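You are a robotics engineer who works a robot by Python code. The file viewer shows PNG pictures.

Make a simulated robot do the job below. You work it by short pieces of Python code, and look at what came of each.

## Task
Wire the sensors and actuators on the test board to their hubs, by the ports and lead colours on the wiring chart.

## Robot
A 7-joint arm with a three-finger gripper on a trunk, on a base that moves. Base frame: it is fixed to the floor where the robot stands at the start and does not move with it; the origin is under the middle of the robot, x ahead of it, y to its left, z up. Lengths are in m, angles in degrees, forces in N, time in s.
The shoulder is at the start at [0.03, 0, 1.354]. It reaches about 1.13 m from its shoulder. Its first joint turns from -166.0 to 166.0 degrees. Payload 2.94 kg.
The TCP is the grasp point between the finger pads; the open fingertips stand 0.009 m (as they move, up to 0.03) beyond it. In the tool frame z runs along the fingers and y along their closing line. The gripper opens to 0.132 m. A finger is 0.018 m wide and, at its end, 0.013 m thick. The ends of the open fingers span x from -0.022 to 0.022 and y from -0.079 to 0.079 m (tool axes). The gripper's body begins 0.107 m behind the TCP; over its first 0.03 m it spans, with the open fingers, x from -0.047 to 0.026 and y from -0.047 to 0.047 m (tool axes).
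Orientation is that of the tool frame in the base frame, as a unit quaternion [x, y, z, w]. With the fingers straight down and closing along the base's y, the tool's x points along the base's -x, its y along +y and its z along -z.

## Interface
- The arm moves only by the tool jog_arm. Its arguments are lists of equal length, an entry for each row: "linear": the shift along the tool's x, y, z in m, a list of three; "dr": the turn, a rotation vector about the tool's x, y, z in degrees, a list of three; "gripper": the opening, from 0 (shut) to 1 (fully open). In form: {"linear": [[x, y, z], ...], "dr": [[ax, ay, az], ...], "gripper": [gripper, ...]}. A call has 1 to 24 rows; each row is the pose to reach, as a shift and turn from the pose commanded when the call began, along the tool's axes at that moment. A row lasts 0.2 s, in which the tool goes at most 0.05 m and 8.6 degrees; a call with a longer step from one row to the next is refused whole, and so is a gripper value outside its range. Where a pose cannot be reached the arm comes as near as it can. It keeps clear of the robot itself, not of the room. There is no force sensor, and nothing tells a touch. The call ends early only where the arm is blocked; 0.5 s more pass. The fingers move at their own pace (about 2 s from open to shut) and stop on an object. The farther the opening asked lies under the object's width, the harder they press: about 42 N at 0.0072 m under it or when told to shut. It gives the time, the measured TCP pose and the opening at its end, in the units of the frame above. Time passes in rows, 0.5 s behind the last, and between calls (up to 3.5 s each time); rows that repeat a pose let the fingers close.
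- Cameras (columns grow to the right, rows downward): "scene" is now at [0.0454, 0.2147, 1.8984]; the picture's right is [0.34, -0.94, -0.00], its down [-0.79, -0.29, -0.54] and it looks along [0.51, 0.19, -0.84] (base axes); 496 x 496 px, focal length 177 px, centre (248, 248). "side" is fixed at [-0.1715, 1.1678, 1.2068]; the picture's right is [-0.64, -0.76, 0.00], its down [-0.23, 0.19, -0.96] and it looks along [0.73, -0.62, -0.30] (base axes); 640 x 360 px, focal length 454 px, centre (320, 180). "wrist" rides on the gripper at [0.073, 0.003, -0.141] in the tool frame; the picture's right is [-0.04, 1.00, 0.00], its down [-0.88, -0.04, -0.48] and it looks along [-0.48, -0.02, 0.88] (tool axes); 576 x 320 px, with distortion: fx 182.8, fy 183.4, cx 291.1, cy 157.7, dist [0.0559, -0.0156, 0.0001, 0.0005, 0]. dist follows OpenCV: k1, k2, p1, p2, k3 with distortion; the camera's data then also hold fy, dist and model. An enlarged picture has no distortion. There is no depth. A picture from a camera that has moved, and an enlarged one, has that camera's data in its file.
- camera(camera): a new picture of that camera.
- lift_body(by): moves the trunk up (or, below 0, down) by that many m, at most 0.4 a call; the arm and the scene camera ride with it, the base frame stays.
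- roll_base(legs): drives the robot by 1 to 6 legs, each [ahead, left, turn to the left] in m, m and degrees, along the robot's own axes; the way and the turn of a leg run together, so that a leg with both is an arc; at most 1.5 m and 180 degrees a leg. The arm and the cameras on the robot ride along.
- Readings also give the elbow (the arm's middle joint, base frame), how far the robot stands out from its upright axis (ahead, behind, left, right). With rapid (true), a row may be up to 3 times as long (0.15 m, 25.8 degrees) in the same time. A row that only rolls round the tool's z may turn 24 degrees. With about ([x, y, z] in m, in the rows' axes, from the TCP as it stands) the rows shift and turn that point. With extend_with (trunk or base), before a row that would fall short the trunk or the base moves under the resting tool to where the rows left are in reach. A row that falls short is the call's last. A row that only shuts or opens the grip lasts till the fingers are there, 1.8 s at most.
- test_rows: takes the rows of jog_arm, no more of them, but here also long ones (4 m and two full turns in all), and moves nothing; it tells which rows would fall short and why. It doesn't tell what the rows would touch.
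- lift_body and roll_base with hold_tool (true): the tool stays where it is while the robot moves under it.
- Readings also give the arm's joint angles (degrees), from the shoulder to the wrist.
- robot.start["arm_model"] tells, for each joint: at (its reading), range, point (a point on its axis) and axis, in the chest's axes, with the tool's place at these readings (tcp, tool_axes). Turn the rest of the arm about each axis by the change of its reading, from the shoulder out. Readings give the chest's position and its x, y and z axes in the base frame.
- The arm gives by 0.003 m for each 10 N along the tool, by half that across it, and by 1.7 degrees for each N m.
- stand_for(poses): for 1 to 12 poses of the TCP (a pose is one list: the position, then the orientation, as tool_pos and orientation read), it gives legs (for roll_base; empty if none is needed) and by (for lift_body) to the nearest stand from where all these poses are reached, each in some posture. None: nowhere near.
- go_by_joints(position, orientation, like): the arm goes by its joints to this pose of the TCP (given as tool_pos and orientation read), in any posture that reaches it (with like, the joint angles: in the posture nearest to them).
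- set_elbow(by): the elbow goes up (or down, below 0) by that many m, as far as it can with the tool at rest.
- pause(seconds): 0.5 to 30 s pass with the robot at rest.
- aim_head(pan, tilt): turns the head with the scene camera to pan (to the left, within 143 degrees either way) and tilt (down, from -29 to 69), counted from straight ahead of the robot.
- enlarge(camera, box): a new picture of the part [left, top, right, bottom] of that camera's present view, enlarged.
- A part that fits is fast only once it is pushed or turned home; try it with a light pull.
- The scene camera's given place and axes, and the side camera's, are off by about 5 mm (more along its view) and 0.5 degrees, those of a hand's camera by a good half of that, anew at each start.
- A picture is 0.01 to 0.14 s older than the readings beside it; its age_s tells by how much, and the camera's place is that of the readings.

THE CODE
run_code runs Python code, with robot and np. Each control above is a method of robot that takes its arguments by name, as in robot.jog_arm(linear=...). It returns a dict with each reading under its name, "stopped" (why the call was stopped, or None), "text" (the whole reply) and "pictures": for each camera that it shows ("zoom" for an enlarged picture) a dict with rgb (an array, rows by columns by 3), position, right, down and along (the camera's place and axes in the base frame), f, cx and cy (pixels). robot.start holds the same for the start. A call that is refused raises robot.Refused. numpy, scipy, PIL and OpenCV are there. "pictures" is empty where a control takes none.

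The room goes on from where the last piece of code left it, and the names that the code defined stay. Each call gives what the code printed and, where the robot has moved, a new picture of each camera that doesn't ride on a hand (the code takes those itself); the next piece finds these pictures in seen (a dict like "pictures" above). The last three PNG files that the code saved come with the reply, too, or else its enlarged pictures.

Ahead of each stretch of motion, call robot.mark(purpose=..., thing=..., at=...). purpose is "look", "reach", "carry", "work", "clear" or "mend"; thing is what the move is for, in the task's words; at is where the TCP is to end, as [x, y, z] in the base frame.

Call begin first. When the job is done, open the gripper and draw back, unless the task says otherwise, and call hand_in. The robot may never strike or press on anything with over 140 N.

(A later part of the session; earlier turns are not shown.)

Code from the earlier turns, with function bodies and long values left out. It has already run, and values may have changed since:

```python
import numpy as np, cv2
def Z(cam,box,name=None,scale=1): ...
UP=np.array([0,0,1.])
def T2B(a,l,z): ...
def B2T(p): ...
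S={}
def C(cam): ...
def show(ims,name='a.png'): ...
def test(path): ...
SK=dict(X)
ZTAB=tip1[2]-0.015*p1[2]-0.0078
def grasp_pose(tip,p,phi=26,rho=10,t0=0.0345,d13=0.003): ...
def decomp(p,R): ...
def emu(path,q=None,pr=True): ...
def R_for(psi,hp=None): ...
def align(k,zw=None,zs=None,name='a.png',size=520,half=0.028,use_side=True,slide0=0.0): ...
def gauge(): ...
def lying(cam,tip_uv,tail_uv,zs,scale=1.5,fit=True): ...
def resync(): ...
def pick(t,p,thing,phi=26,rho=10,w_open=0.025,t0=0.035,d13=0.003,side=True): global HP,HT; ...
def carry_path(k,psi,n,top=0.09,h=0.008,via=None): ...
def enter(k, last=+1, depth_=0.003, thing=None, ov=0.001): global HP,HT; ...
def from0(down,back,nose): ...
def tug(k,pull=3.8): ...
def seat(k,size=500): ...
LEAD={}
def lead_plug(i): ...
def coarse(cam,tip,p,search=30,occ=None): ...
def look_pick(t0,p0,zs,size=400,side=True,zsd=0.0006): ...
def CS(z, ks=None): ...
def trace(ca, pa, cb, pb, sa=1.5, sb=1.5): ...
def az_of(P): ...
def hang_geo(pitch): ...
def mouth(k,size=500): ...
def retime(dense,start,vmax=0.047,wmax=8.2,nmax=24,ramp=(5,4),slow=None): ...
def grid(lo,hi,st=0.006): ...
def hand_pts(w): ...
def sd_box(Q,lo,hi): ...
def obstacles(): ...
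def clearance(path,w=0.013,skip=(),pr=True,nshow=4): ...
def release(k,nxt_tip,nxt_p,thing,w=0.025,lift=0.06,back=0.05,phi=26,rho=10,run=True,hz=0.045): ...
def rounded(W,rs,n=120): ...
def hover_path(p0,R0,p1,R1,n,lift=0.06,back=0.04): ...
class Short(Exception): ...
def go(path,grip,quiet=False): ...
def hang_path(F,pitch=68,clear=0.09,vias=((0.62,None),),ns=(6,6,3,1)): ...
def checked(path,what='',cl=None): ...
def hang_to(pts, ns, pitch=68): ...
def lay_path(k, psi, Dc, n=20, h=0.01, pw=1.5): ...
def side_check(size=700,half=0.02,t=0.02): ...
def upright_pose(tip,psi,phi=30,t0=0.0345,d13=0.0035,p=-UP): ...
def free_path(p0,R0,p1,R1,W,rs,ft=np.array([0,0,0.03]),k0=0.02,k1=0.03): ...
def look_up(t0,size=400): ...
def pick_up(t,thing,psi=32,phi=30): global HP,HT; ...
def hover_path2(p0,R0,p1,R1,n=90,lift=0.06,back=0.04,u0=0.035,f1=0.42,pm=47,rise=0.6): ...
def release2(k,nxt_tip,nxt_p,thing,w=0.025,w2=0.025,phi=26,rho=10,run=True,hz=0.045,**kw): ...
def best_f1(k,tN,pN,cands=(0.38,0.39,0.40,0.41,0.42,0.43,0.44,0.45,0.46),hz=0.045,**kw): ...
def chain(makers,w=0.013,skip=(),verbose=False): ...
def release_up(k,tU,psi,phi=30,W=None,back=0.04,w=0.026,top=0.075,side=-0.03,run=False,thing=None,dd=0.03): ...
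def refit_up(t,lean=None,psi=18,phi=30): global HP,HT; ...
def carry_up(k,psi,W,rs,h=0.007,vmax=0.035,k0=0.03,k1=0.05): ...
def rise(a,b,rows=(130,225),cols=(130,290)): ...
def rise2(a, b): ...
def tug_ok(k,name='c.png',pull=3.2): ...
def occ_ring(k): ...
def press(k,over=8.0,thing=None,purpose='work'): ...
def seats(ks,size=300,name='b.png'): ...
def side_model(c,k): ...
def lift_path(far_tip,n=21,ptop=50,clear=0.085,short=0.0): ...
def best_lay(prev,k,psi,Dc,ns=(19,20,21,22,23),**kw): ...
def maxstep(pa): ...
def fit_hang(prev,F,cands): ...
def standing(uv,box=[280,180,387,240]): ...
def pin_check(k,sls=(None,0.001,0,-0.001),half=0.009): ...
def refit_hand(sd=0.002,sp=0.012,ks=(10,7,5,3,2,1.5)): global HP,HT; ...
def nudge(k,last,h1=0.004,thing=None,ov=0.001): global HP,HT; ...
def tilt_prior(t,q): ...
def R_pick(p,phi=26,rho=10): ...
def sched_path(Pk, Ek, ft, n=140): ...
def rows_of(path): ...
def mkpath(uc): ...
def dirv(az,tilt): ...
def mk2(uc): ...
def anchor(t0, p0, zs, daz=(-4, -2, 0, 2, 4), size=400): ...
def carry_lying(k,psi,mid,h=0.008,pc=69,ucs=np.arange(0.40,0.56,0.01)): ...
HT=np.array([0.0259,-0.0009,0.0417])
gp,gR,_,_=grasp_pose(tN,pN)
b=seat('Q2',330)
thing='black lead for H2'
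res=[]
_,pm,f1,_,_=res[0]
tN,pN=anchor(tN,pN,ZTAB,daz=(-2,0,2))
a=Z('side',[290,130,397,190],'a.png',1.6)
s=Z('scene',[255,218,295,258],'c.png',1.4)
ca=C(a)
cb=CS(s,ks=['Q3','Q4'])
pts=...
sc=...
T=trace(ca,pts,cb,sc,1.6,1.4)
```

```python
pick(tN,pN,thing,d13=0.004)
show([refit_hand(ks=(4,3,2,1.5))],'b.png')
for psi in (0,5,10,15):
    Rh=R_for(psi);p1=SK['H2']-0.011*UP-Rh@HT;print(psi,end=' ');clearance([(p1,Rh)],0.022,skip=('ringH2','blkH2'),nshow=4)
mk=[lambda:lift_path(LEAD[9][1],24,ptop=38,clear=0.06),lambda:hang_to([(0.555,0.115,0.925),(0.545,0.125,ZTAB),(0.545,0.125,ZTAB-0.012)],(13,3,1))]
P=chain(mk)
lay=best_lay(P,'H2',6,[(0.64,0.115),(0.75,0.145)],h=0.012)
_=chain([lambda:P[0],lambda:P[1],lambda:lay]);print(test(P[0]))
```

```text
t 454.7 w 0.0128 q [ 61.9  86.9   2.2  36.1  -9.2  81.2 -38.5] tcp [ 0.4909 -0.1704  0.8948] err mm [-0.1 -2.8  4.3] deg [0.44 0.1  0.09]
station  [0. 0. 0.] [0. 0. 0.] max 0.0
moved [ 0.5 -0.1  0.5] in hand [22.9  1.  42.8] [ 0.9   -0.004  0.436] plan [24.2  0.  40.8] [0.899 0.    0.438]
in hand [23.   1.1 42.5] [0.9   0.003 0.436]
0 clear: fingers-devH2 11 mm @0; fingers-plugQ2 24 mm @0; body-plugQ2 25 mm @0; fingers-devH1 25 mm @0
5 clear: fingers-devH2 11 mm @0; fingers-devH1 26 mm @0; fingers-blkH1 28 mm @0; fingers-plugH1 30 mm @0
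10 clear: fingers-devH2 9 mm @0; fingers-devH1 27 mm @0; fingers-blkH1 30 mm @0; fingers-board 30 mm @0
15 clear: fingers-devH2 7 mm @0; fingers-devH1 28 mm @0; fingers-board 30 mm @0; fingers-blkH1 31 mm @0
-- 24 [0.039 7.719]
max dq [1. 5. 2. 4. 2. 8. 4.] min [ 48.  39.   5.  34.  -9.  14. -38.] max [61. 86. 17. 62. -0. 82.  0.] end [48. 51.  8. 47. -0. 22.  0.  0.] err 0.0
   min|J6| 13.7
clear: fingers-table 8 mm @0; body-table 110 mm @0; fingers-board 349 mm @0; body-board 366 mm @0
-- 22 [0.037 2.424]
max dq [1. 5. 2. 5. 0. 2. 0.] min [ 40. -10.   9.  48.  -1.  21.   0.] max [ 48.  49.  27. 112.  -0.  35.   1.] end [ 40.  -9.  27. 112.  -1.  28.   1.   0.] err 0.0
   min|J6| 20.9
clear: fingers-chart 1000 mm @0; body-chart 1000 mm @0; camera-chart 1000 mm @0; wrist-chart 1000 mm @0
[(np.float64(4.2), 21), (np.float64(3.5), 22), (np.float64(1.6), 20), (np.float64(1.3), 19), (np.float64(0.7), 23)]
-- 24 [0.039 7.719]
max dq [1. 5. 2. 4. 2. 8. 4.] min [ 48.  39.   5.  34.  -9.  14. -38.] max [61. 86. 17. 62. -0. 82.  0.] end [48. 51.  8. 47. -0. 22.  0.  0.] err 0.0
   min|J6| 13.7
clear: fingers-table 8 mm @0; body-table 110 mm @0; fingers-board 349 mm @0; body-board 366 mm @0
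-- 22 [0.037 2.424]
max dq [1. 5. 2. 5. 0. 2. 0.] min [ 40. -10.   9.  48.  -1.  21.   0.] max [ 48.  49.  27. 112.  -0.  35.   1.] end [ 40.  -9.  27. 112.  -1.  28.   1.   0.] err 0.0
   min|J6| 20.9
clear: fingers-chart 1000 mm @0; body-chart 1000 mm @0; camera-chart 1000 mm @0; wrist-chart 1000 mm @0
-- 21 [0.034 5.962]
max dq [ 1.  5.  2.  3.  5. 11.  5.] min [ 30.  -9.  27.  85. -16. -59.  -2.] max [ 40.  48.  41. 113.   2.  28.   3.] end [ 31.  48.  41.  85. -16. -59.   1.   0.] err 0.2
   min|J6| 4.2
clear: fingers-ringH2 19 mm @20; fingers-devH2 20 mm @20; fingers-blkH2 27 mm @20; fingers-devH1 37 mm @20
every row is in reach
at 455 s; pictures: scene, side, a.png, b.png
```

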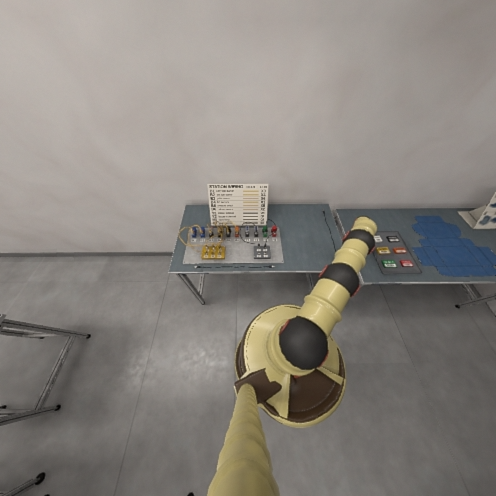

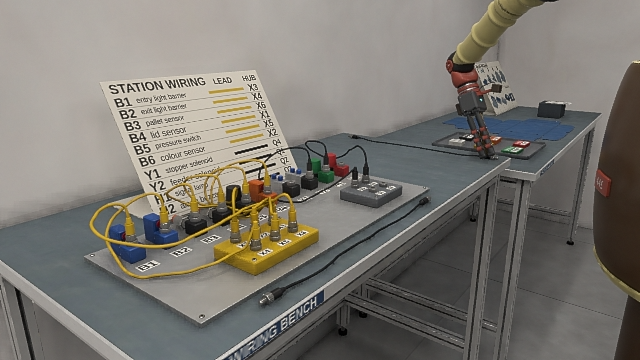

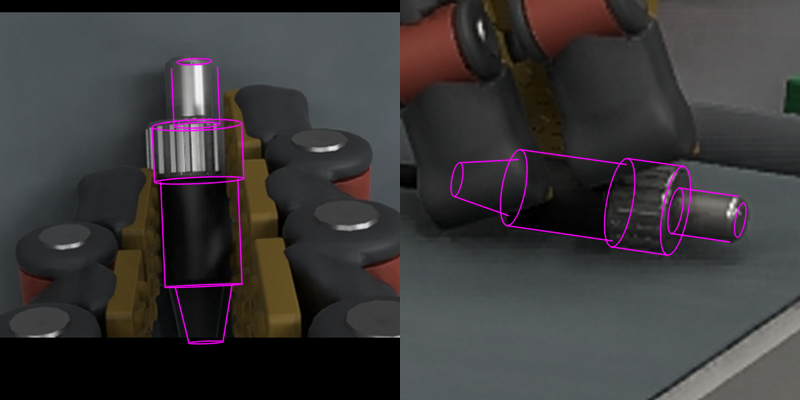

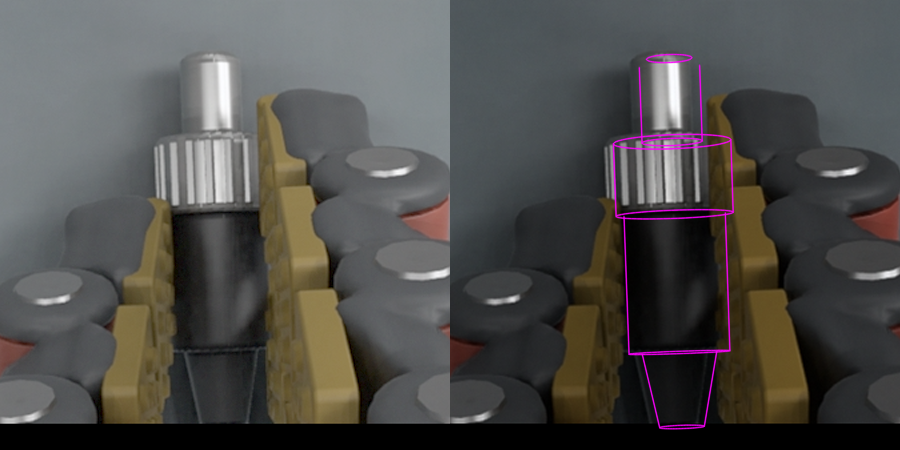

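```python
HT=np.array([0.0233,-0.0001,0.0422]);HP=np.array([0.9,0.0,0.436]);HP/=np.linalg.norm(HP)
im=refit_hand(ks=(2,1.5,1.5))
assert abs(HT[1])<0.0007
P=chain(mk)
lay=best_lay(P,'H2',6,[(0.64,0.115),(0.75,0.145)],h=0.012)
checked(P[0],'lift')
robot.mark(purpose='carry',thing=thing,at=lay[-1][0].tolist())
go(P[0],0);go(P[1],0);go(lay,0)
align('H2',size=500,half=0.03,slide0=-0.003)
a=Z('side',[290,120,470,221],'b.png',1.6)
```

```text
in hand [23.  -0.2 42.5] [ 0.901 -0.005  0.434]
-- 24 [0.039 7.718]
max dq [1. 5. 2. 4. 2. 8. 4.] min [ 48.  39.   5.  34.  -9.  14. -38.] max [61. 86. 17. 62. -0. 82.  0.] end [48. 51.  8. 47. -0. 22.  0.  0.] err 0.0
   min|J6| 13.7
clear: fingers-table 8 mm @0; body-table 110 mm @0; fingers-board 349 mm @0; body-board 366 mm @0
-- 22 [0.037 2.426]
max dq [1. 5. 2. 5. 0. 2. 0.] min [ 39. -10.   9.  48.  -1.  21.   0.] max [ 48.  49.  27. 112.  -0.  35.   1.] end [ 39.  -9.  27. 112.  -1.  28.   1.   0.] err 0.0
   min|J6| 20.9
clear: fingers-chart 1000 mm @0; body-chart 1000 mm @0; camera-chart 1000 mm @0; wrist-chart 1000 mm @0
[(np.float64(4.1), 21), (np.float64(3.6), 22), (np.float64(1.6), 20), (np.float64(1.3), 19), (np.float64(0.8), 23)]
lift 24 [0.039 7.718] every row is in reach
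t 460.0 w 0.0128 q [48.3 49.7  6.7 50.5  1.9 20.5 -2.1] tcp [ 0.8889 -0.1344  1.3478] err mm [-1.7 -2.7  1.3] deg [-0.   -0.04  0.25]
t 465.5 w 0.0128 q [ 40.8  -6.5  22.9 114.9   1.2  26.5  -2.2] tcp [0.475  0.1435 1.3027] err mm [-2.2 -3.2  0.9] deg [ 0.2   0.06 -0.01]
t 471.2 w 0.0128 q [ 32.1  25.7  81.   55.  -19.5 -47.2   6.9] tcp [0.6883 0.2491 0.9543] err mm [-2.5 -4.3  2.7] deg [-0.   -0.2  -0.18]
in hand [22.9 -0.7 42.4] [ 0.901 -0.018  0.433] shift [-0.2 -0.5 -0.1] sock ok 0.83
side: slide -3.6 mm dz -0.6 score 4.34 (median 1.42), n 49
tip - socket (a,l,z) mm [-3.92 -2.32 12.92] lean deg [ 0.2 -0.8] hand - cmd [-4.1 -1.8  0.6]
at 471 s; pictures: scene, side, a.png, b.png
```

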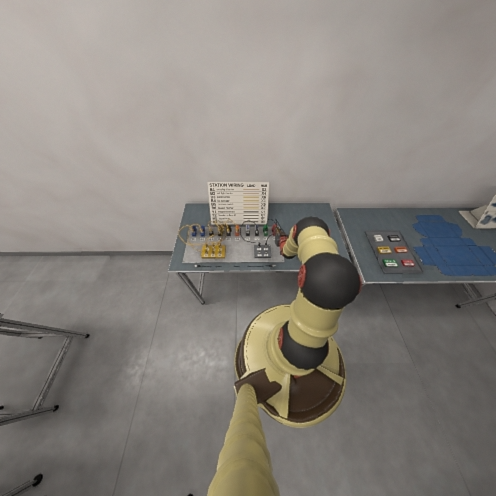

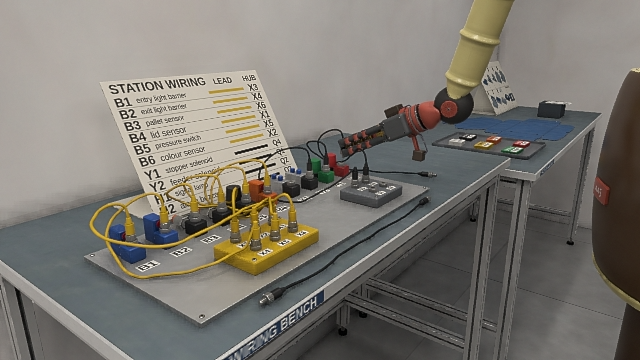

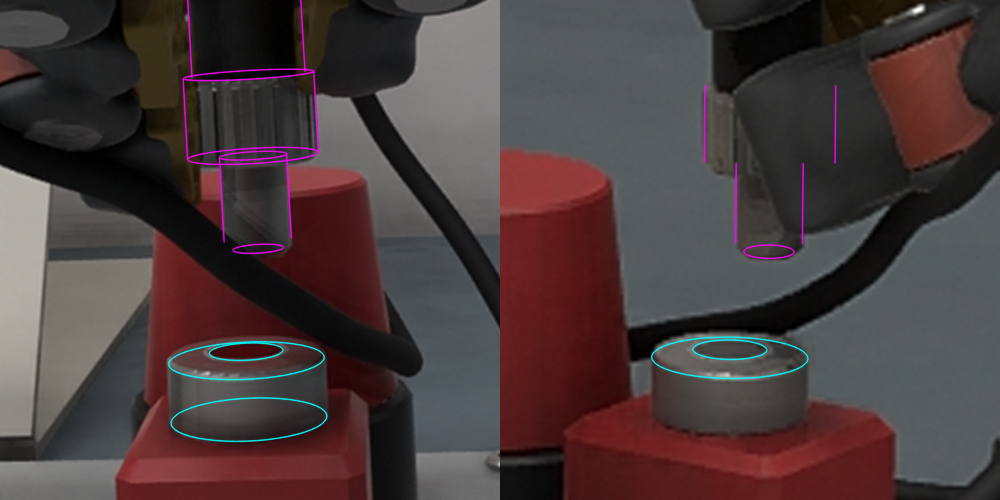

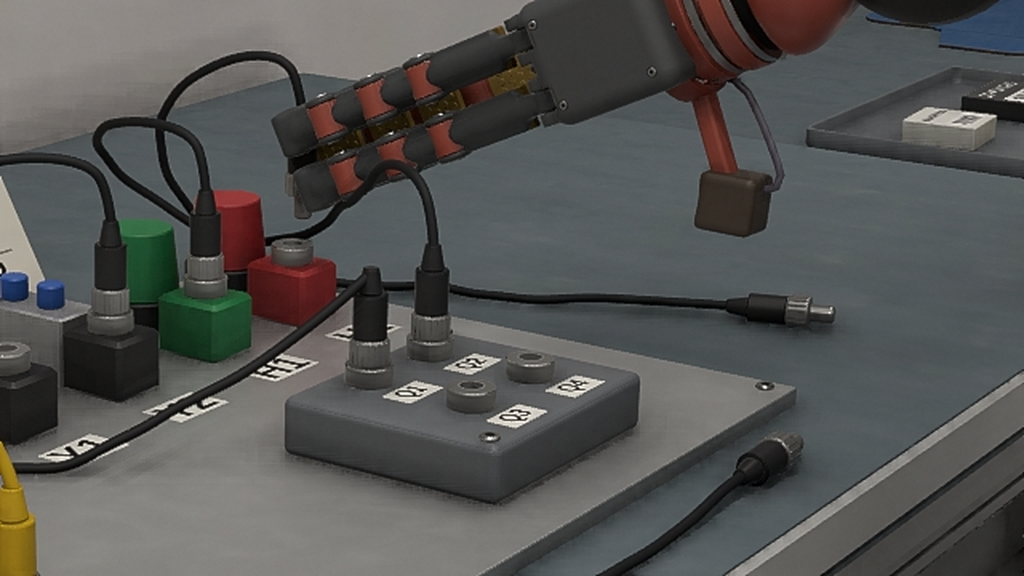

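```python
enter('H2',last=-1,thing="black lead's plug into H2",ov=0.0007)
show(mouth('H2'),'a.png')
```

```text
aim fwd 3.4 left 2.9 (asked 2.2)
t 472.7 w 0.0128 q [ 32.2  29.3  80.   52.6 -20.4 -47.7   8. ] tcp [0.6938 0.2512 0.9395] err mm [-0.8 -3.4  3.7] deg [-0.03 -0.47  0.18]
  gauge: rock 4.1 mrad, nose-up 0.47 deg, lag fwd -0.2 left -3.5 up 3.7
at 473 s; pictures: scene, side, a.png
```

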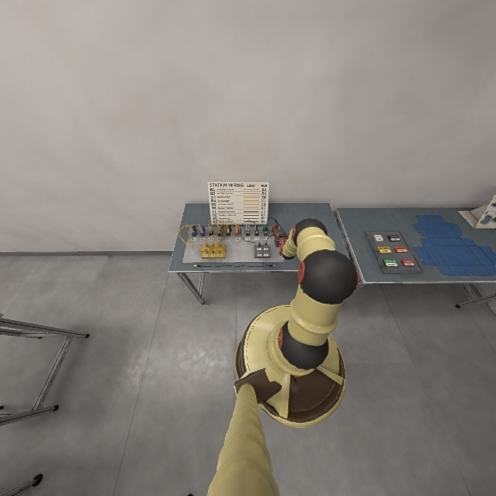

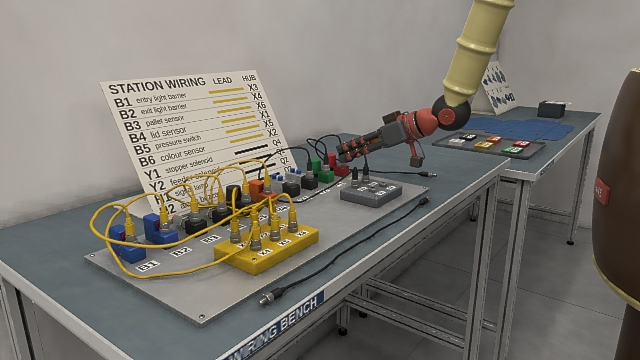

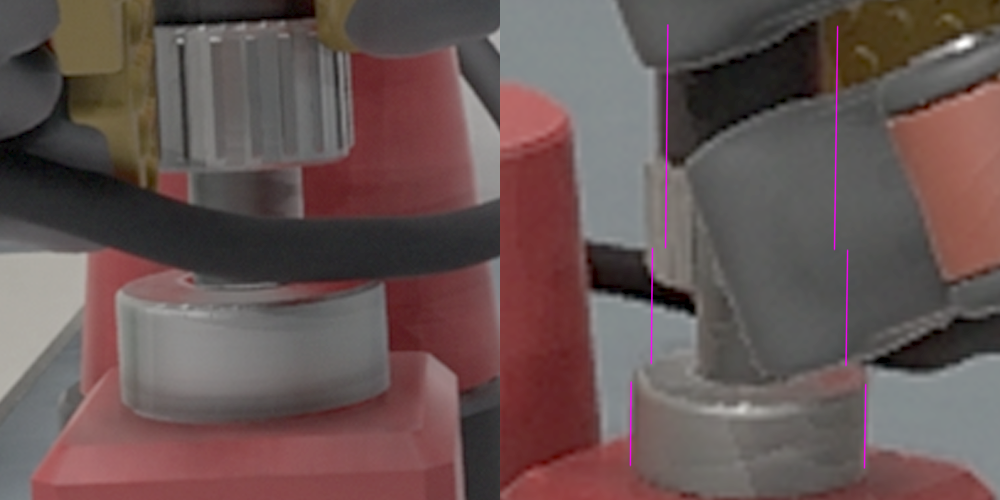

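```python
press('H2',over=8.5,thing="black lead's plug into H2")
show(seat('H2'),'a.png')
```

```text
t 474.7 w 0.0128 q [ 32.   31.1  79.6  51.5 -19.9 -47.9   7.6] tcp [0.6921 0.2516 0.9292] err mm [-0.  -3.5  9.4] deg [-0.03 -1.64 -0.15]
  gauge: rock 1.4 mrad, nose-up 1.62 deg, lag fwd 0.6 left -3.5 up 9.4
at 475 s; pictures: scene, side, a.png
```

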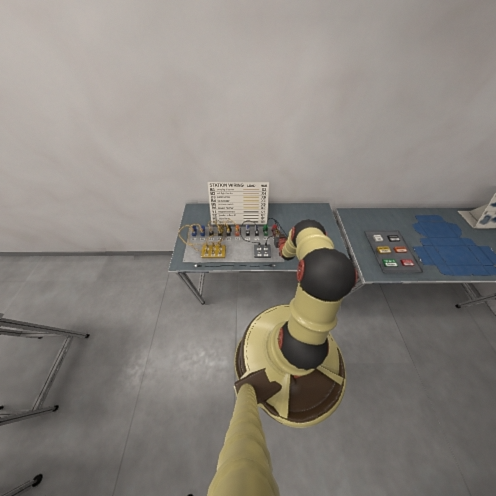

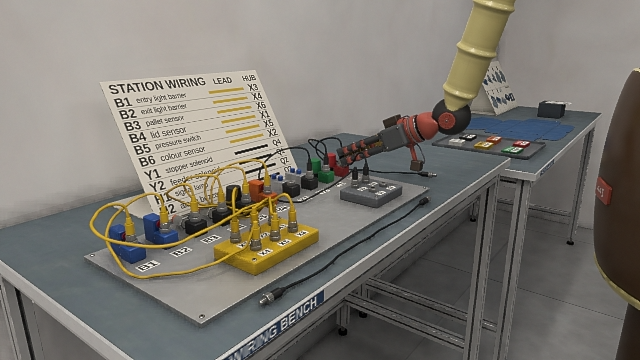

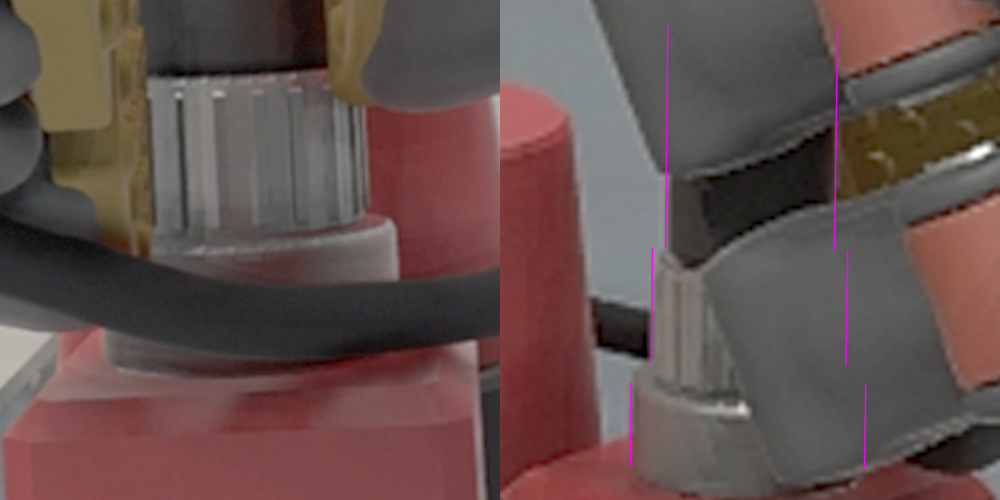

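```python
print(tug_ok('H2',pull=3.0))
sf=Z('side',[375,145,482,205],'b.png',1.5)
```

```text
t 475.8 w 0.0128 q [ 32.3  30.5  79.8  52.1 -20.4 -48.1   7.9] tcp [0.6922 0.2508 0.9316] err mm [-2.8 -3.6  1.1] deg [-0.02  0.02  0.25]
  gauge: rock 4.3 mrad, nose-up -0.01 deg, lag fwd -2.2 left -4.0 up 1.1
rose: reading 2.5 mm, picture 0.0 mm
False
at 476 s; pictures: scene, side, c.png, b.png
```

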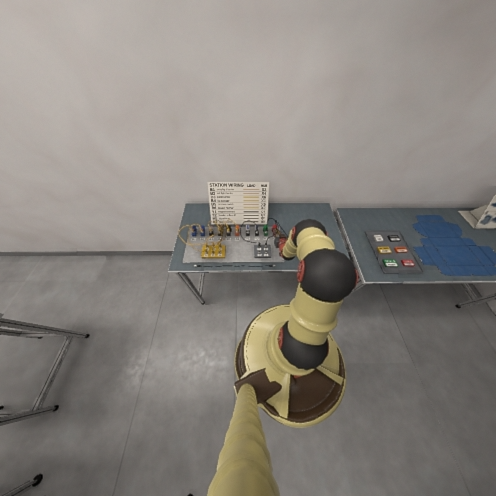

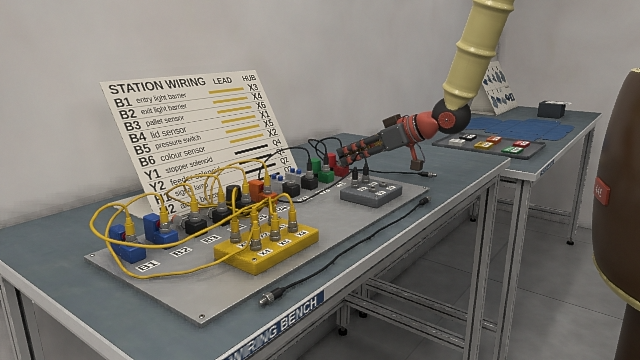

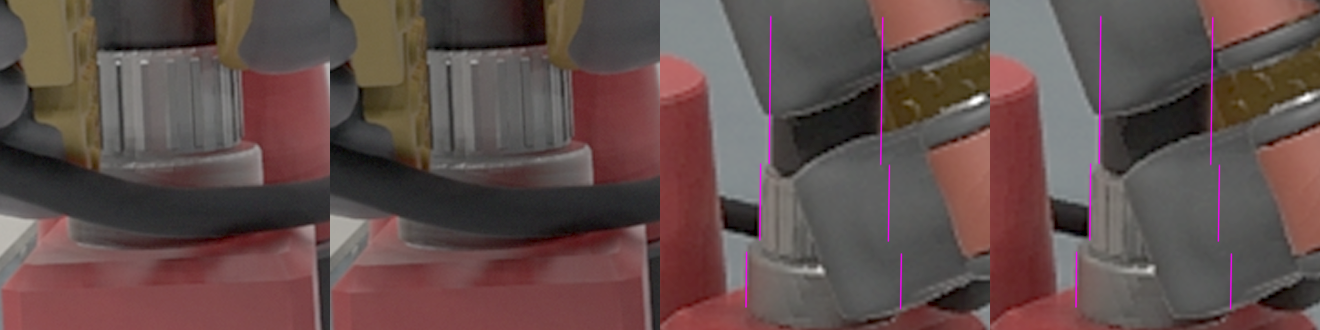

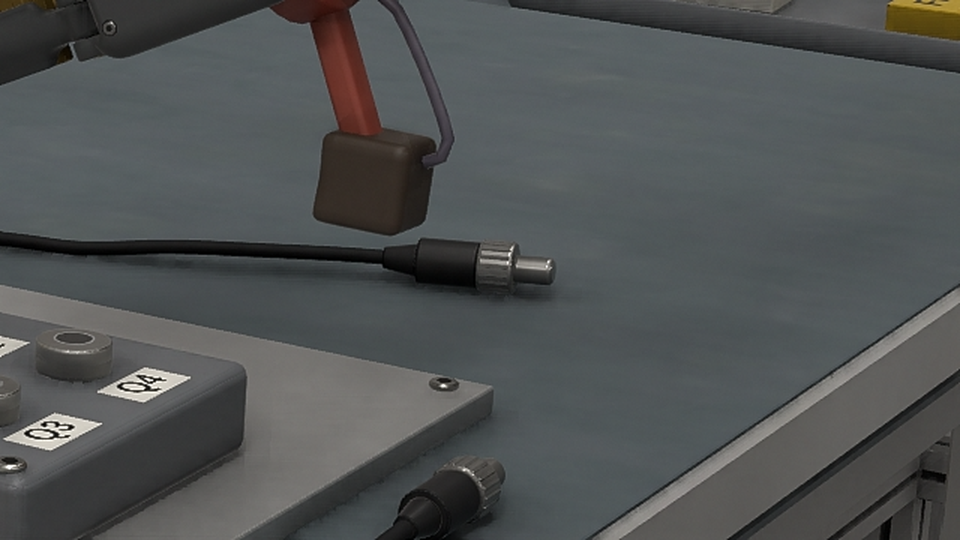

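```python
b=seat('H2',330);show([S['seat0'][1],b[1],S['seat0'][0],b[0]],'c.png')
tF,pF=lying(sf,(556,271),(384,258),ZTAB)
thing="free plug of H2's lead"
gp,gR,_,_=grasp_pose(tF,pF);print(np.round(decomp(gp,gR),0))
def best_hover(tF,pF,pms,f1s,**kw):
    gp,gR,_,_=grasp_pose(tF,pF);D=11-S['in0']['depth']*1e3;pn,Rn=from0(D,0,0);res=[]
    for pm in pms:
        for f1 in f1s:
            pa=retime(hover_path2(pn,Rn,gp+0.045*UP,gR,f1=f1,pm=pm,**kw),(pn,Rn),ramp=(6,4));o=emu(pa,pr=False);res.append((min(np.abs(o[:,5]).min(),5.5)-0.8*len(pa),pm,f1,len(pa),np.abs(o[:,5]).min().round(1)))
    res.sort(reverse=True);print(res[:3]);return dict(pm=res[0][1],f1=res[0][2],**kw)
kw=best_hover(tF,pF,(36,40,44),(0.16,0.2,0.24,0.28),lift=0.075,back=0.025,u0=0.025,rise=1.0)
path,o=release2('H2',tF,pF,thing,w=0.024,run=False,**kw)
for (p,R),q in zip(path,o): print(B2T(p+R@np.array([0,0,0.03])).round(3),np.round(decomp(p,R),0),q.round(0))
```

```text
lying tip [0.525  0.1036 0.8654] az -166.5 len 0.0485
[119.   5. -31.]
[(np.float64(-9.483232295601262), 44, 0.16, 18, np.float64(4.9)), (np.float64(-9.972945684096777), 44, 0.2, 18, np.float64(4.4)), (np.float64(-10.282084952715632), 40, 0.16, 18, np.float64(4.1))]
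18 [0.023 8.016] every row is in reach
max dq [ 2.  7.  3.  6.  7. 13.  5.] min [ 27.  28.  18.  54. -17. -59. -29.] max [39. 64. 42. 94.  0. 73.  4.] end [ 39.  64.  18.  54.  -6.  72. -29.   0.] err 0.1
clear: fingers-devH2 9 mm @0; fingers-devH1 24 mm @0; fingers-blkH1 25 mm @0; fingers-plugH1 28 mm @0
[0.721 0.258 0.915] [ 27. -14.  -6.] [ 32.  50.  40.  84. -17. -58.   3.   0.]
[0.721 0.258 0.915] [ 27. -14.  -6.] [ 32.  50.  40.  84. -17. -58.   3.   0.]
[0.719 0.257 0.918] [ 27. -14.  -6.] [ 32.  50.  40.  84. -17. -59.   3.   0.]
[0.712 0.256 0.925] [ 27. -14.  -6.] [ 32.  48.  41.  86. -17. -59.   3.   0.]
[0.701 0.255 0.936] [ 28. -13.  -6.] [ 32.  45.  42.  88. -16. -58.   3.   0.]
[0.695 0.255 0.944] [ 32. -10.  -4.] [ 30.  41.  41.  90. -12. -52.   4.   0.]
[0.688 0.254 0.954] [38. -5. -2.] [ 29.  37.  41.  92.  -7. -42.   3.   0.]
[0.678 0.251 0.968] [45. -0.  0.] [ 27.  33.  39.  94.   0. -31.  -0.   0.]
[0.661 0.239 0.98 ] [53. -0. -0.] [ 28.  29.  38.  94.   0. -19.  -0.   0.]
[0.644 0.223 0.985] [61. -0. -2.] [29. 28. 36. 93.  0. -7. -2.  0.]
[0.629 0.205 0.986] [68. -0. -5.] [31. 28. 34. 91. -1.  5. -5.  0.]
[0.615 0.188 0.985] [ 76.   0. -10.] [ 33.  30.  33.  87.  -0.  16. -10.   0.]
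[0.601 0.171 0.982] [ 83.   1. -15.] [ 34.  33.  31.  84.  -1.  26. -13.   0.]
[0.588 0.155 0.978] [ 90.   2. -19.] [ 35.  36.  29.  79.  -3.  36. -17.   0.]
[0.575 0.14  0.972] [ 97.   3. -24.] [ 36.  41.  27.  75.  -4.  45. -21.   0.]
[0.563 0.126 0.961] [104.   4. -27.] [ 37.  46.  25.  69.  -5.  54. -24.   0.]
[0.554 0.115 0.945] [112.   5. -30.] [ 38.  54.  22.  63.  -6.  64. -27.   0.]
[0.551 0.11  0.929] [117.   5. -31.] [ 39.  60.  19.  57.  -6.  71. -29.   0.]
[0.55  0.11  0.915] [119.   5. -31.] [ 39.  63.  18.  55.  -6.  73. -29.   0.]
[0.55 0.11 0.91] [119.   5. -31.] [ 39.  64.  18.  54.  -6.  72. -29.   0.]
at 476 s; pictures: scene, side, c.png
```

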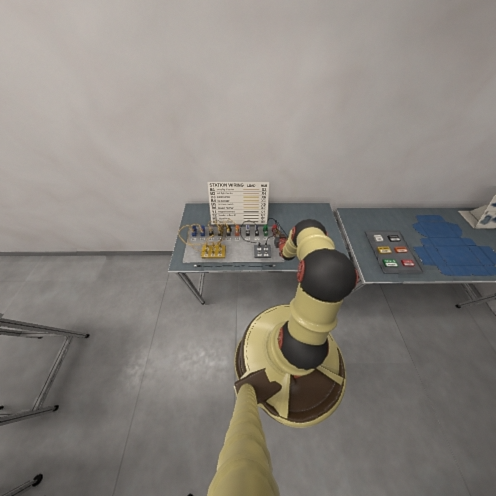

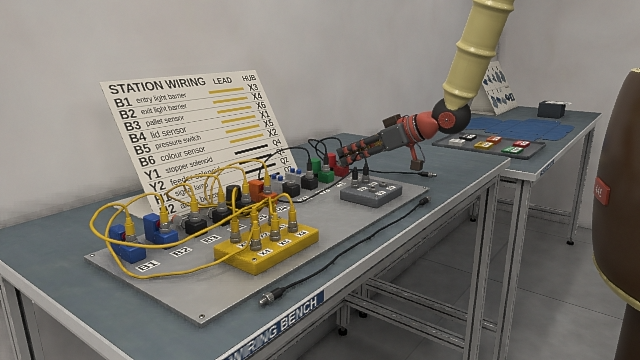

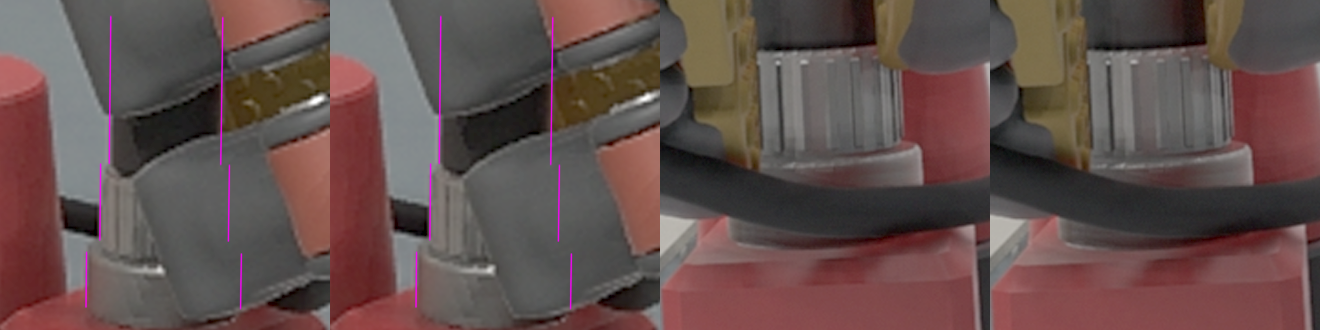

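```python
release2('H2',tF,pF,thing,w=0.024,**kw)
tF,pF=anchor(tF,pF,ZTAB)
seats(['H2','H1','Q2','Q1'])
s=Z('scene',[235,205,315,270],'c.png',1.6)
```

```text
18 [0.023 8.016] every row is in reach
max dq [ 2.  7.  3.  6.  7. 13.  5.] min [ 27.  28.  18.  54. -17. -59. -29.] max [39. 64. 42. 94.  0. 73.  4.] end [ 39.  64.  18.  54.  -6.  72. -29.   0.] err 0.1
clear: fingers-devH2 9 mm @0; fingers-devH1 24 mm @0; fingers-blkH1 25 mm @0; fingers-plugH1 28 mm @0
t 480.9 w 0.0244 q [ 39.   57.   35.9  40.9  -5.8  74.5 -29.7] tcp [0.5616 0.1039 0.9376] err mm [-3.2 -4.5  1.5] deg [0.19 0.11 0.01]
[np.float32(3.51), np.float32(3.49), np.float32(3.41), np.float32(2.98), np.float32(2.97)]
plug [0.5251 0.1035 0.8654] az -166.1 shift [ 1.6 -0.4  0.1] hand-cmd [-1.6 -3.6 -0.1]
at 481 s; pictures: scene, side, a.png, b.png, c.png
```

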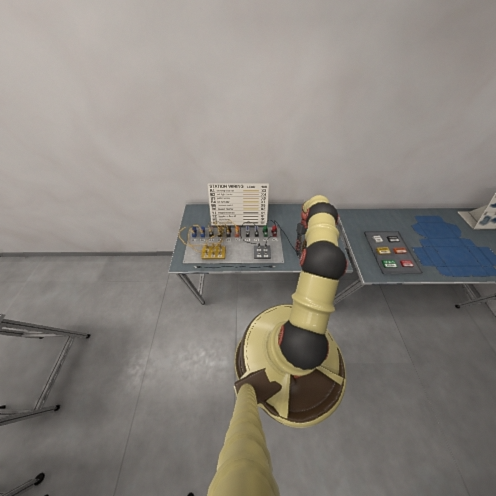

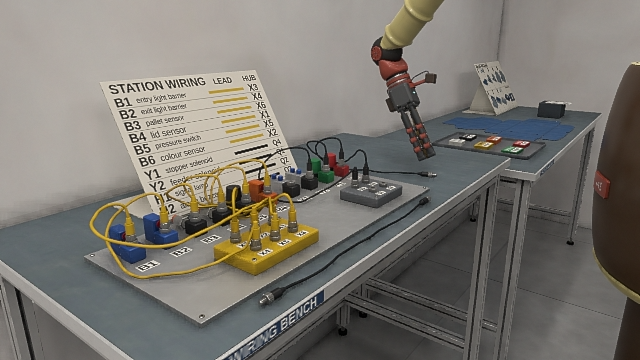

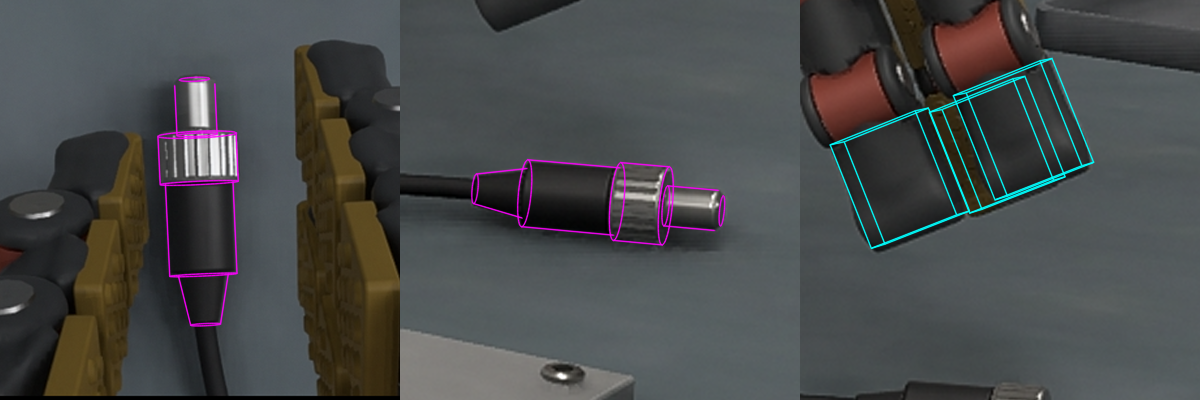

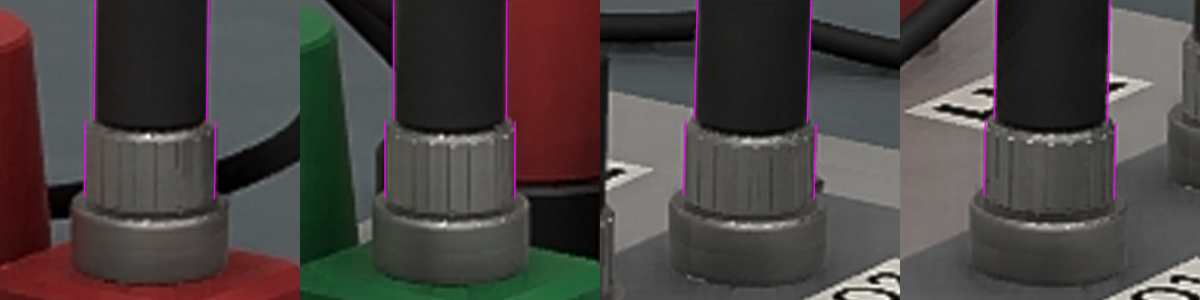

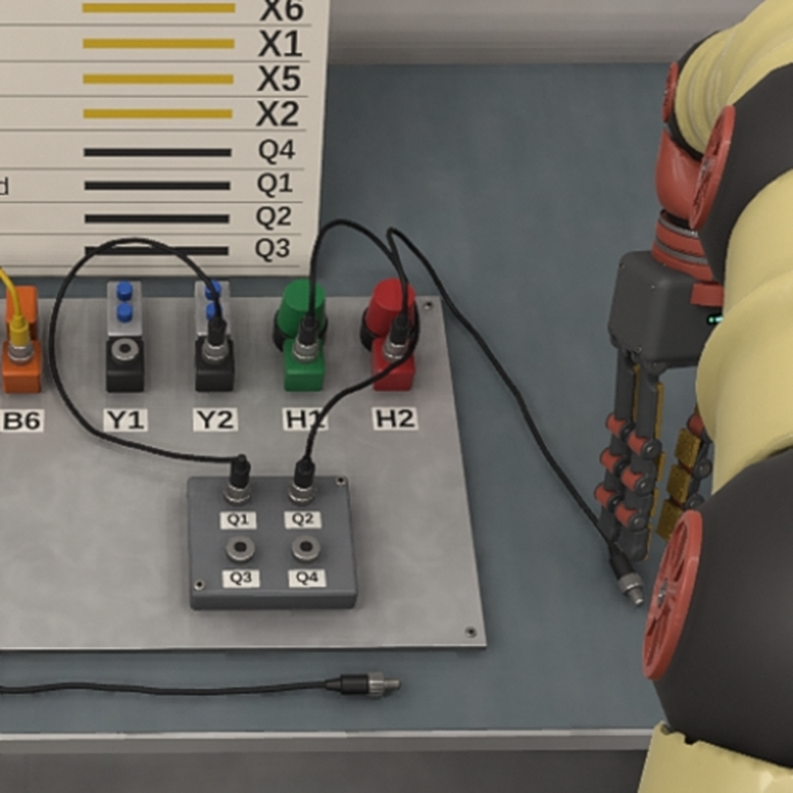

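```python
pick(tF,pF,thing,d13=0.0035)
show([refit_hand(ks=(4,3,2,1.5))],'b.png')
for psi in (0,10,20):
    Rh=R_for(psi);print(psi,end=' ');clearance([(SK['Q3']-0.011*UP-Rh@HT,Rh)],0.022,skip=('ringQ3',),nshow=3)
pa=carry_lying('Q3',14,[(0.3,T2B(0.53,0.15,0.94)),(0.6,T2B(0.54,0.27,0.965)),(0.82,SK['Q3']+T2B(-0.002,-0.015,0.045))],pc=72)
P=chain([lambda:pa],verbose=True);print(test(pa));print(S['c'])
```

```text
t 484.2 w 0.0126 q [ 38.5  63.4  34.   37.4  -5.7  73.7 -29.7] tcp [0.5658 0.1093 0.8929] err mm [0.5 0.6 2.4] deg [0.21 0.18 0.2 ]
station Q4 Q3 [0.9 1.  0.3] [-0.01 -0.04  0.05] max 0.11
moved [ 0.1 -0.6  0.2] in hand [25.9 -3.1 42. ] [ 0.897 -0.092  0.432] plan [24.   0.  41.2] [0.899 0.    0.438]
in hand [25.9 -3.1 42. ] [ 0.897 -0.087  0.433]
0 clear: fingers-hubQ 7 mm @0; fingers-ringQ4 15 mm @0; fingers-plugQ1 29 mm @0
10 clear: fingers-hubQ 7 mm @0; fingers-ringQ4 14 mm @0; fingers-plugQ1 31 mm @0
20 clear: fingers-hubQ 7 mm @0; fingers-ringQ4 14 mm @0; fingers-plugQ1 32 mm @0
[(np.float64(-1.7999999999999998), np.float64(0.54), 17, np.float64(3.3)), (np.float64(-2.0999999999999996), np.float64(0.55), 17, np.float64(3.0)), (np.float64(-2.1999999999999993), np.float64(0.53), 18, np.float64(3.2))]
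-- 17 [0.032 8.188]
max dq [ 3.  8.  4.  8.  3. 14.  5.] min [ 21.  21.  17.  51. -12. -78. -29.] max [ 38.  70.  52. 109.   1.  71.   3.] end [ 21.  42.  52. 100. -12. -78.   2.   0.] err 0.1
   min|J6| 3.3
clear: fingers-table 4 mm @0; fingers-ringQ3 18 mm @16; fingers-hubQ 26 mm @16; fingers-ringQ4 32 mm @16
[0.524 0.1   0.87 ] [119.   6. -31.] [ 38.  70.  17.  51.  -6.  71. -29.   0.]
[0.524 0.1   0.888] [118.   6. -31.] [ 38.  68.  17.  53.  -6.  71. -29.   0.]
[0.525 0.109 0.915] [114.   4. -27.] [ 38.  59.  21.  59.  -5.  64. -25.   0.]
[0.528 0.131 0.931] [107.   3. -21.] [ 37.  51.  24.  67.  -3.  55. -19.   0.]
[0.53  0.151 0.94 ] [100.   1. -16.] [ 36.  44.  28.  74.  -2.  45. -15.   0.]
[0.532 0.173 0.948] [ 93.   0. -12.] [ 35.  37.  31.  81.  -1.  34. -11.   0.]
[0.534 0.202 0.956] [85. -0. -8.] [32. 31. 34. 88. -0. 22. -8.  0.]
[0.536 0.229 0.962] [77. -0. -5.] [29. 26. 36. 95. -0. 10. -5.  0.]
[0.538 0.253 0.964] [69. -0. -3.] [ 27.  22.  39. 101.   1.  -3.  -4.   0.]
[0.541 0.276 0.965] [61. -0. -2.] [ 25.  21.  41. 105.   0. -17.  -2.   0.]
[0.544 0.303 0.962] [53. -0. -1.] [ 22.  21.  44. 108.  -1. -30.  -1.   0.]
[0.547 0.327 0.956] [45. -3. -1.] [ 21.  24.  46. 109.  -4. -44.   2.   0.]
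[0.549 0.348 0.949] [38. -6. -1.] [ 21.  28.  49. 108.  -7. -57.   3.   0.]
[0.551 0.364 0.94 ] [30. -9. -0.] [ 21.  33.  51. 106. -10. -70.   3.   0.]
[0.553 0.375 0.923] [ 26. -12.  -0.] [ 21.  39.  52. 102. -12. -77.   2.   0.]
[0.553 0.375 0.91 ] [ 26. -12.  -0.] [ 21.  41.  52. 101. -12. -78.   2.   0.]
[0.553 0.375 0.906] [ 26. -12.  -0.] [ 21.  42.  52. 100. -12. -78.   2.   0.]
every row is in reach
[-0.1027  0.2821  1.3633]
at 484 s; pictures: scene, side, a.png, b.png
```

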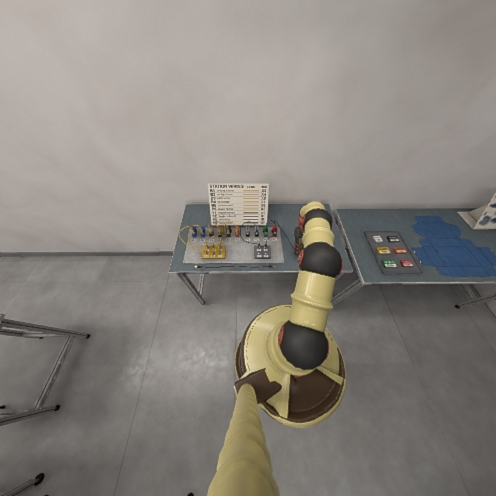

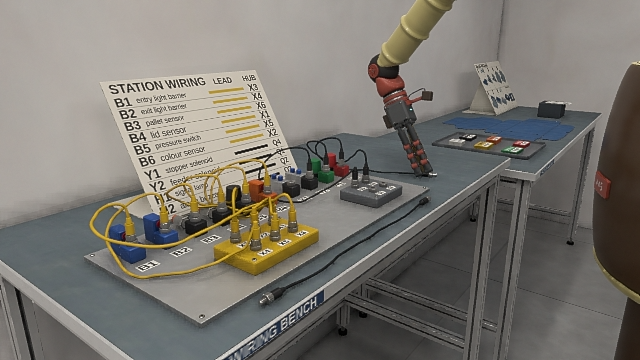

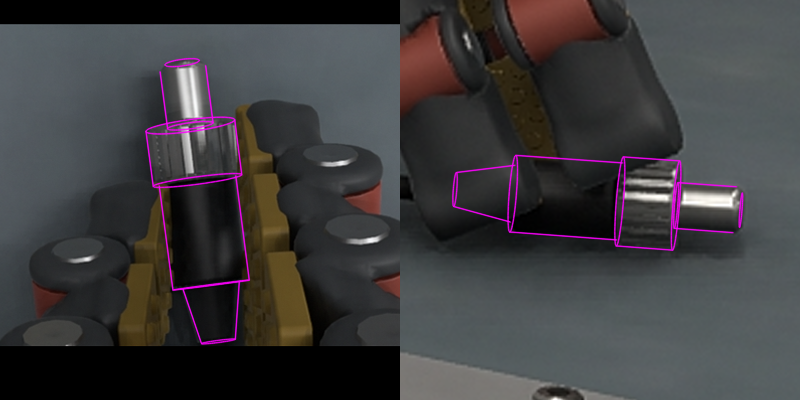

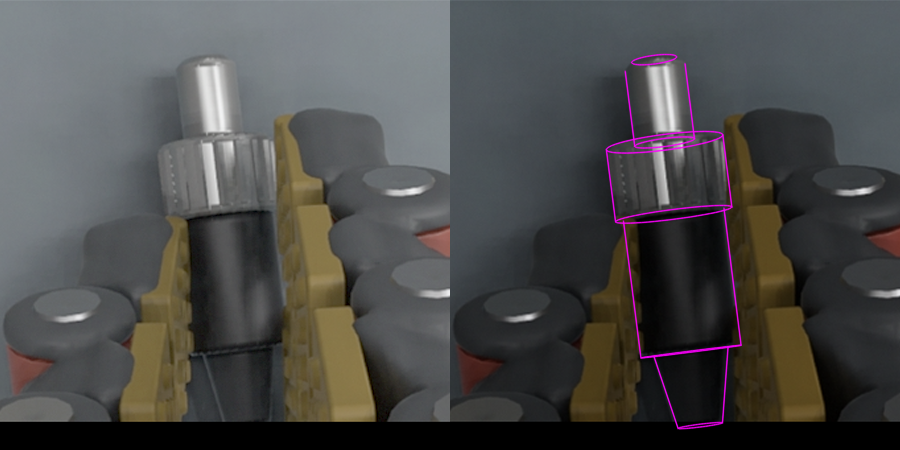

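```python
checked(pa);assert clearance(pa[1:],0.013,pr=False)>0.005
robot.mark(purpose='carry',thing=thing+' to Q3',at=pa[-1][0].tolist());go(pa,0)
im=refit_hand(ks=(7,5,3,2,1.5))
align('Q3',size=500,half=0.026,slide0=-0.002)
a=Z('side',[290,120,470,221],'b.png',1.6)
```

```text
17 [0.032 8.188] every row is in reach
t 488.6 w 0.0126 q [ 21.4  15.1  85.1  80.7 -12.9 -65.4   4.9] tcp [0.5277 0.3691 0.9478] err mm [ 0.9 -0.2 -0.3] deg [-0.46 -0.06 -0.03]
in hand [26.  -2.8 42. ] [ 0.897 -0.081  0.434]
in hand [25.8 -2.7 42.6] [ 0.899 -0.08   0.43 ] shift [-0.2  0.   0.6] sock ok 0.52
side: slide -3.2 mm dz -0.6 score 3.53 (median 2.18), n 57
tip - socket (a,l,z) mm [0.08 1.44 6.44] lean deg [-0.3 -0.1] hand - cmd [-0.4  1.4 -1.3]
at 489 s; pictures: scene, side, a.png, b.png
```

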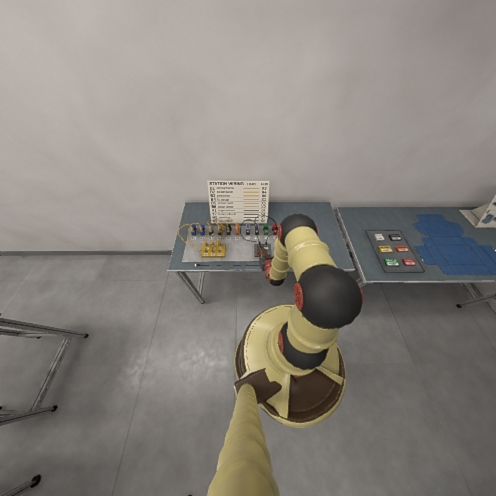

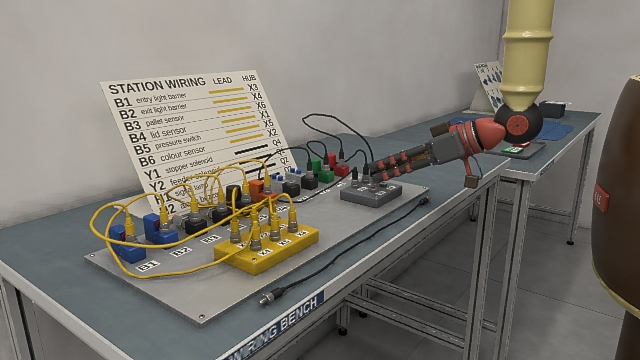

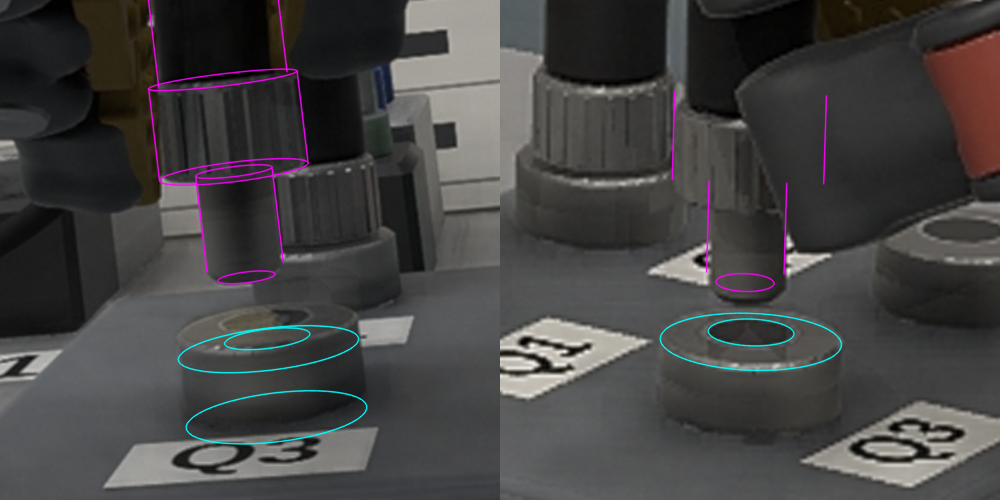

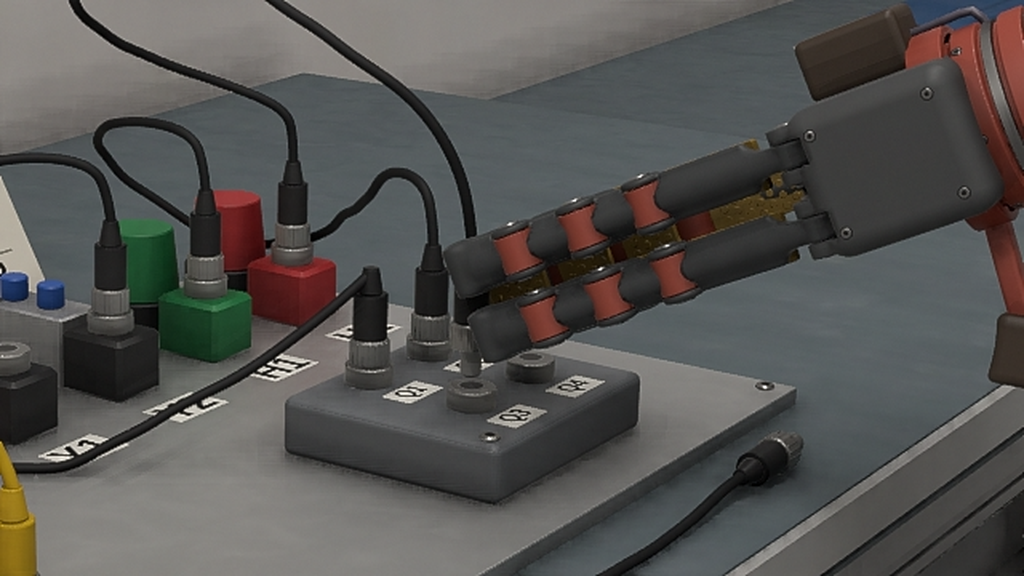

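```python
S['tip']=S['tip']-0.0017*UP
enter('Q3',last=+1,thing="black lead's plug into Q3",ov=0.0005)
show(mouth('Q3'),'a.png')
```

```text
aim fwd -0.2 left -1.4 (asked -0.9)
t 490.5 w 0.0126 q [ 21.2  16.3  85.5  79.5 -12.4 -66.    4.6] tcp [0.5259 0.3665 0.9394] err mm [-0.7 -2.  -0.9] deg [-0.53 -0.27 -0.3 ]
  gauge: rock 3.3 mrad, nose-up 0.26 deg, lag fwd -0.8 left -1.9 up -0.9
at 491 s; pictures: scene, side, a.png
```

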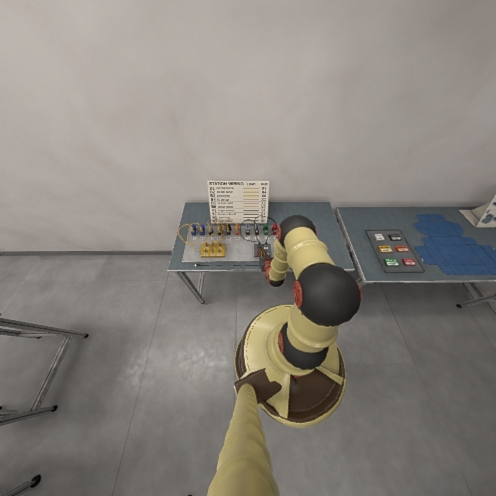

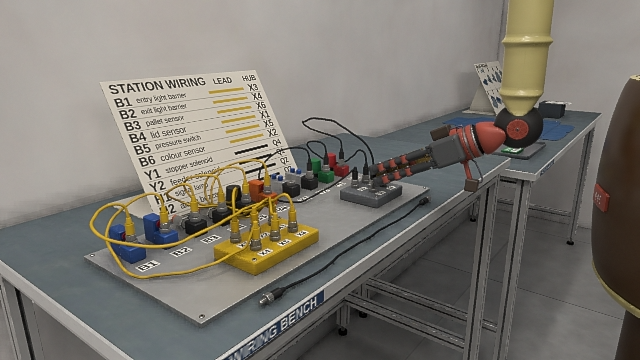

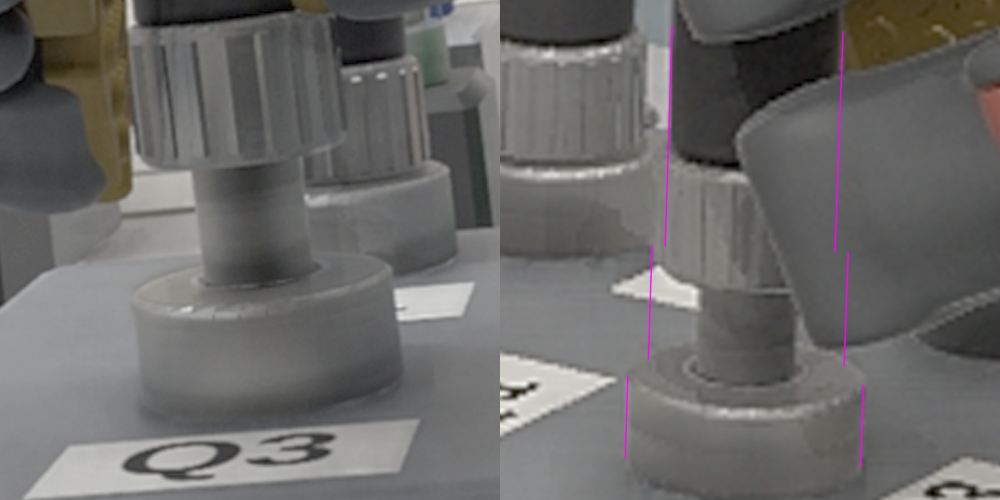

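```python
press('Q3',over=8,thing="black lead's plug into Q3")
show(seat('Q3'),'a.png')
```

```text
t 492.4 w 0.0126 q [ 21.   21.5  83.3  78.4 -11.9 -67.8   4.1] tcp [0.5256 0.3679 0.9316] err mm [ 1.3 -0.6  6.8] deg [-0.43 -1.2  -0.32]
  gauge: rock 2.6 mrad, nose-up 1.20 deg, lag fwd 1.3 left -0.6 up 6.8
at 492 s; pictures: scene, side, a.png
```

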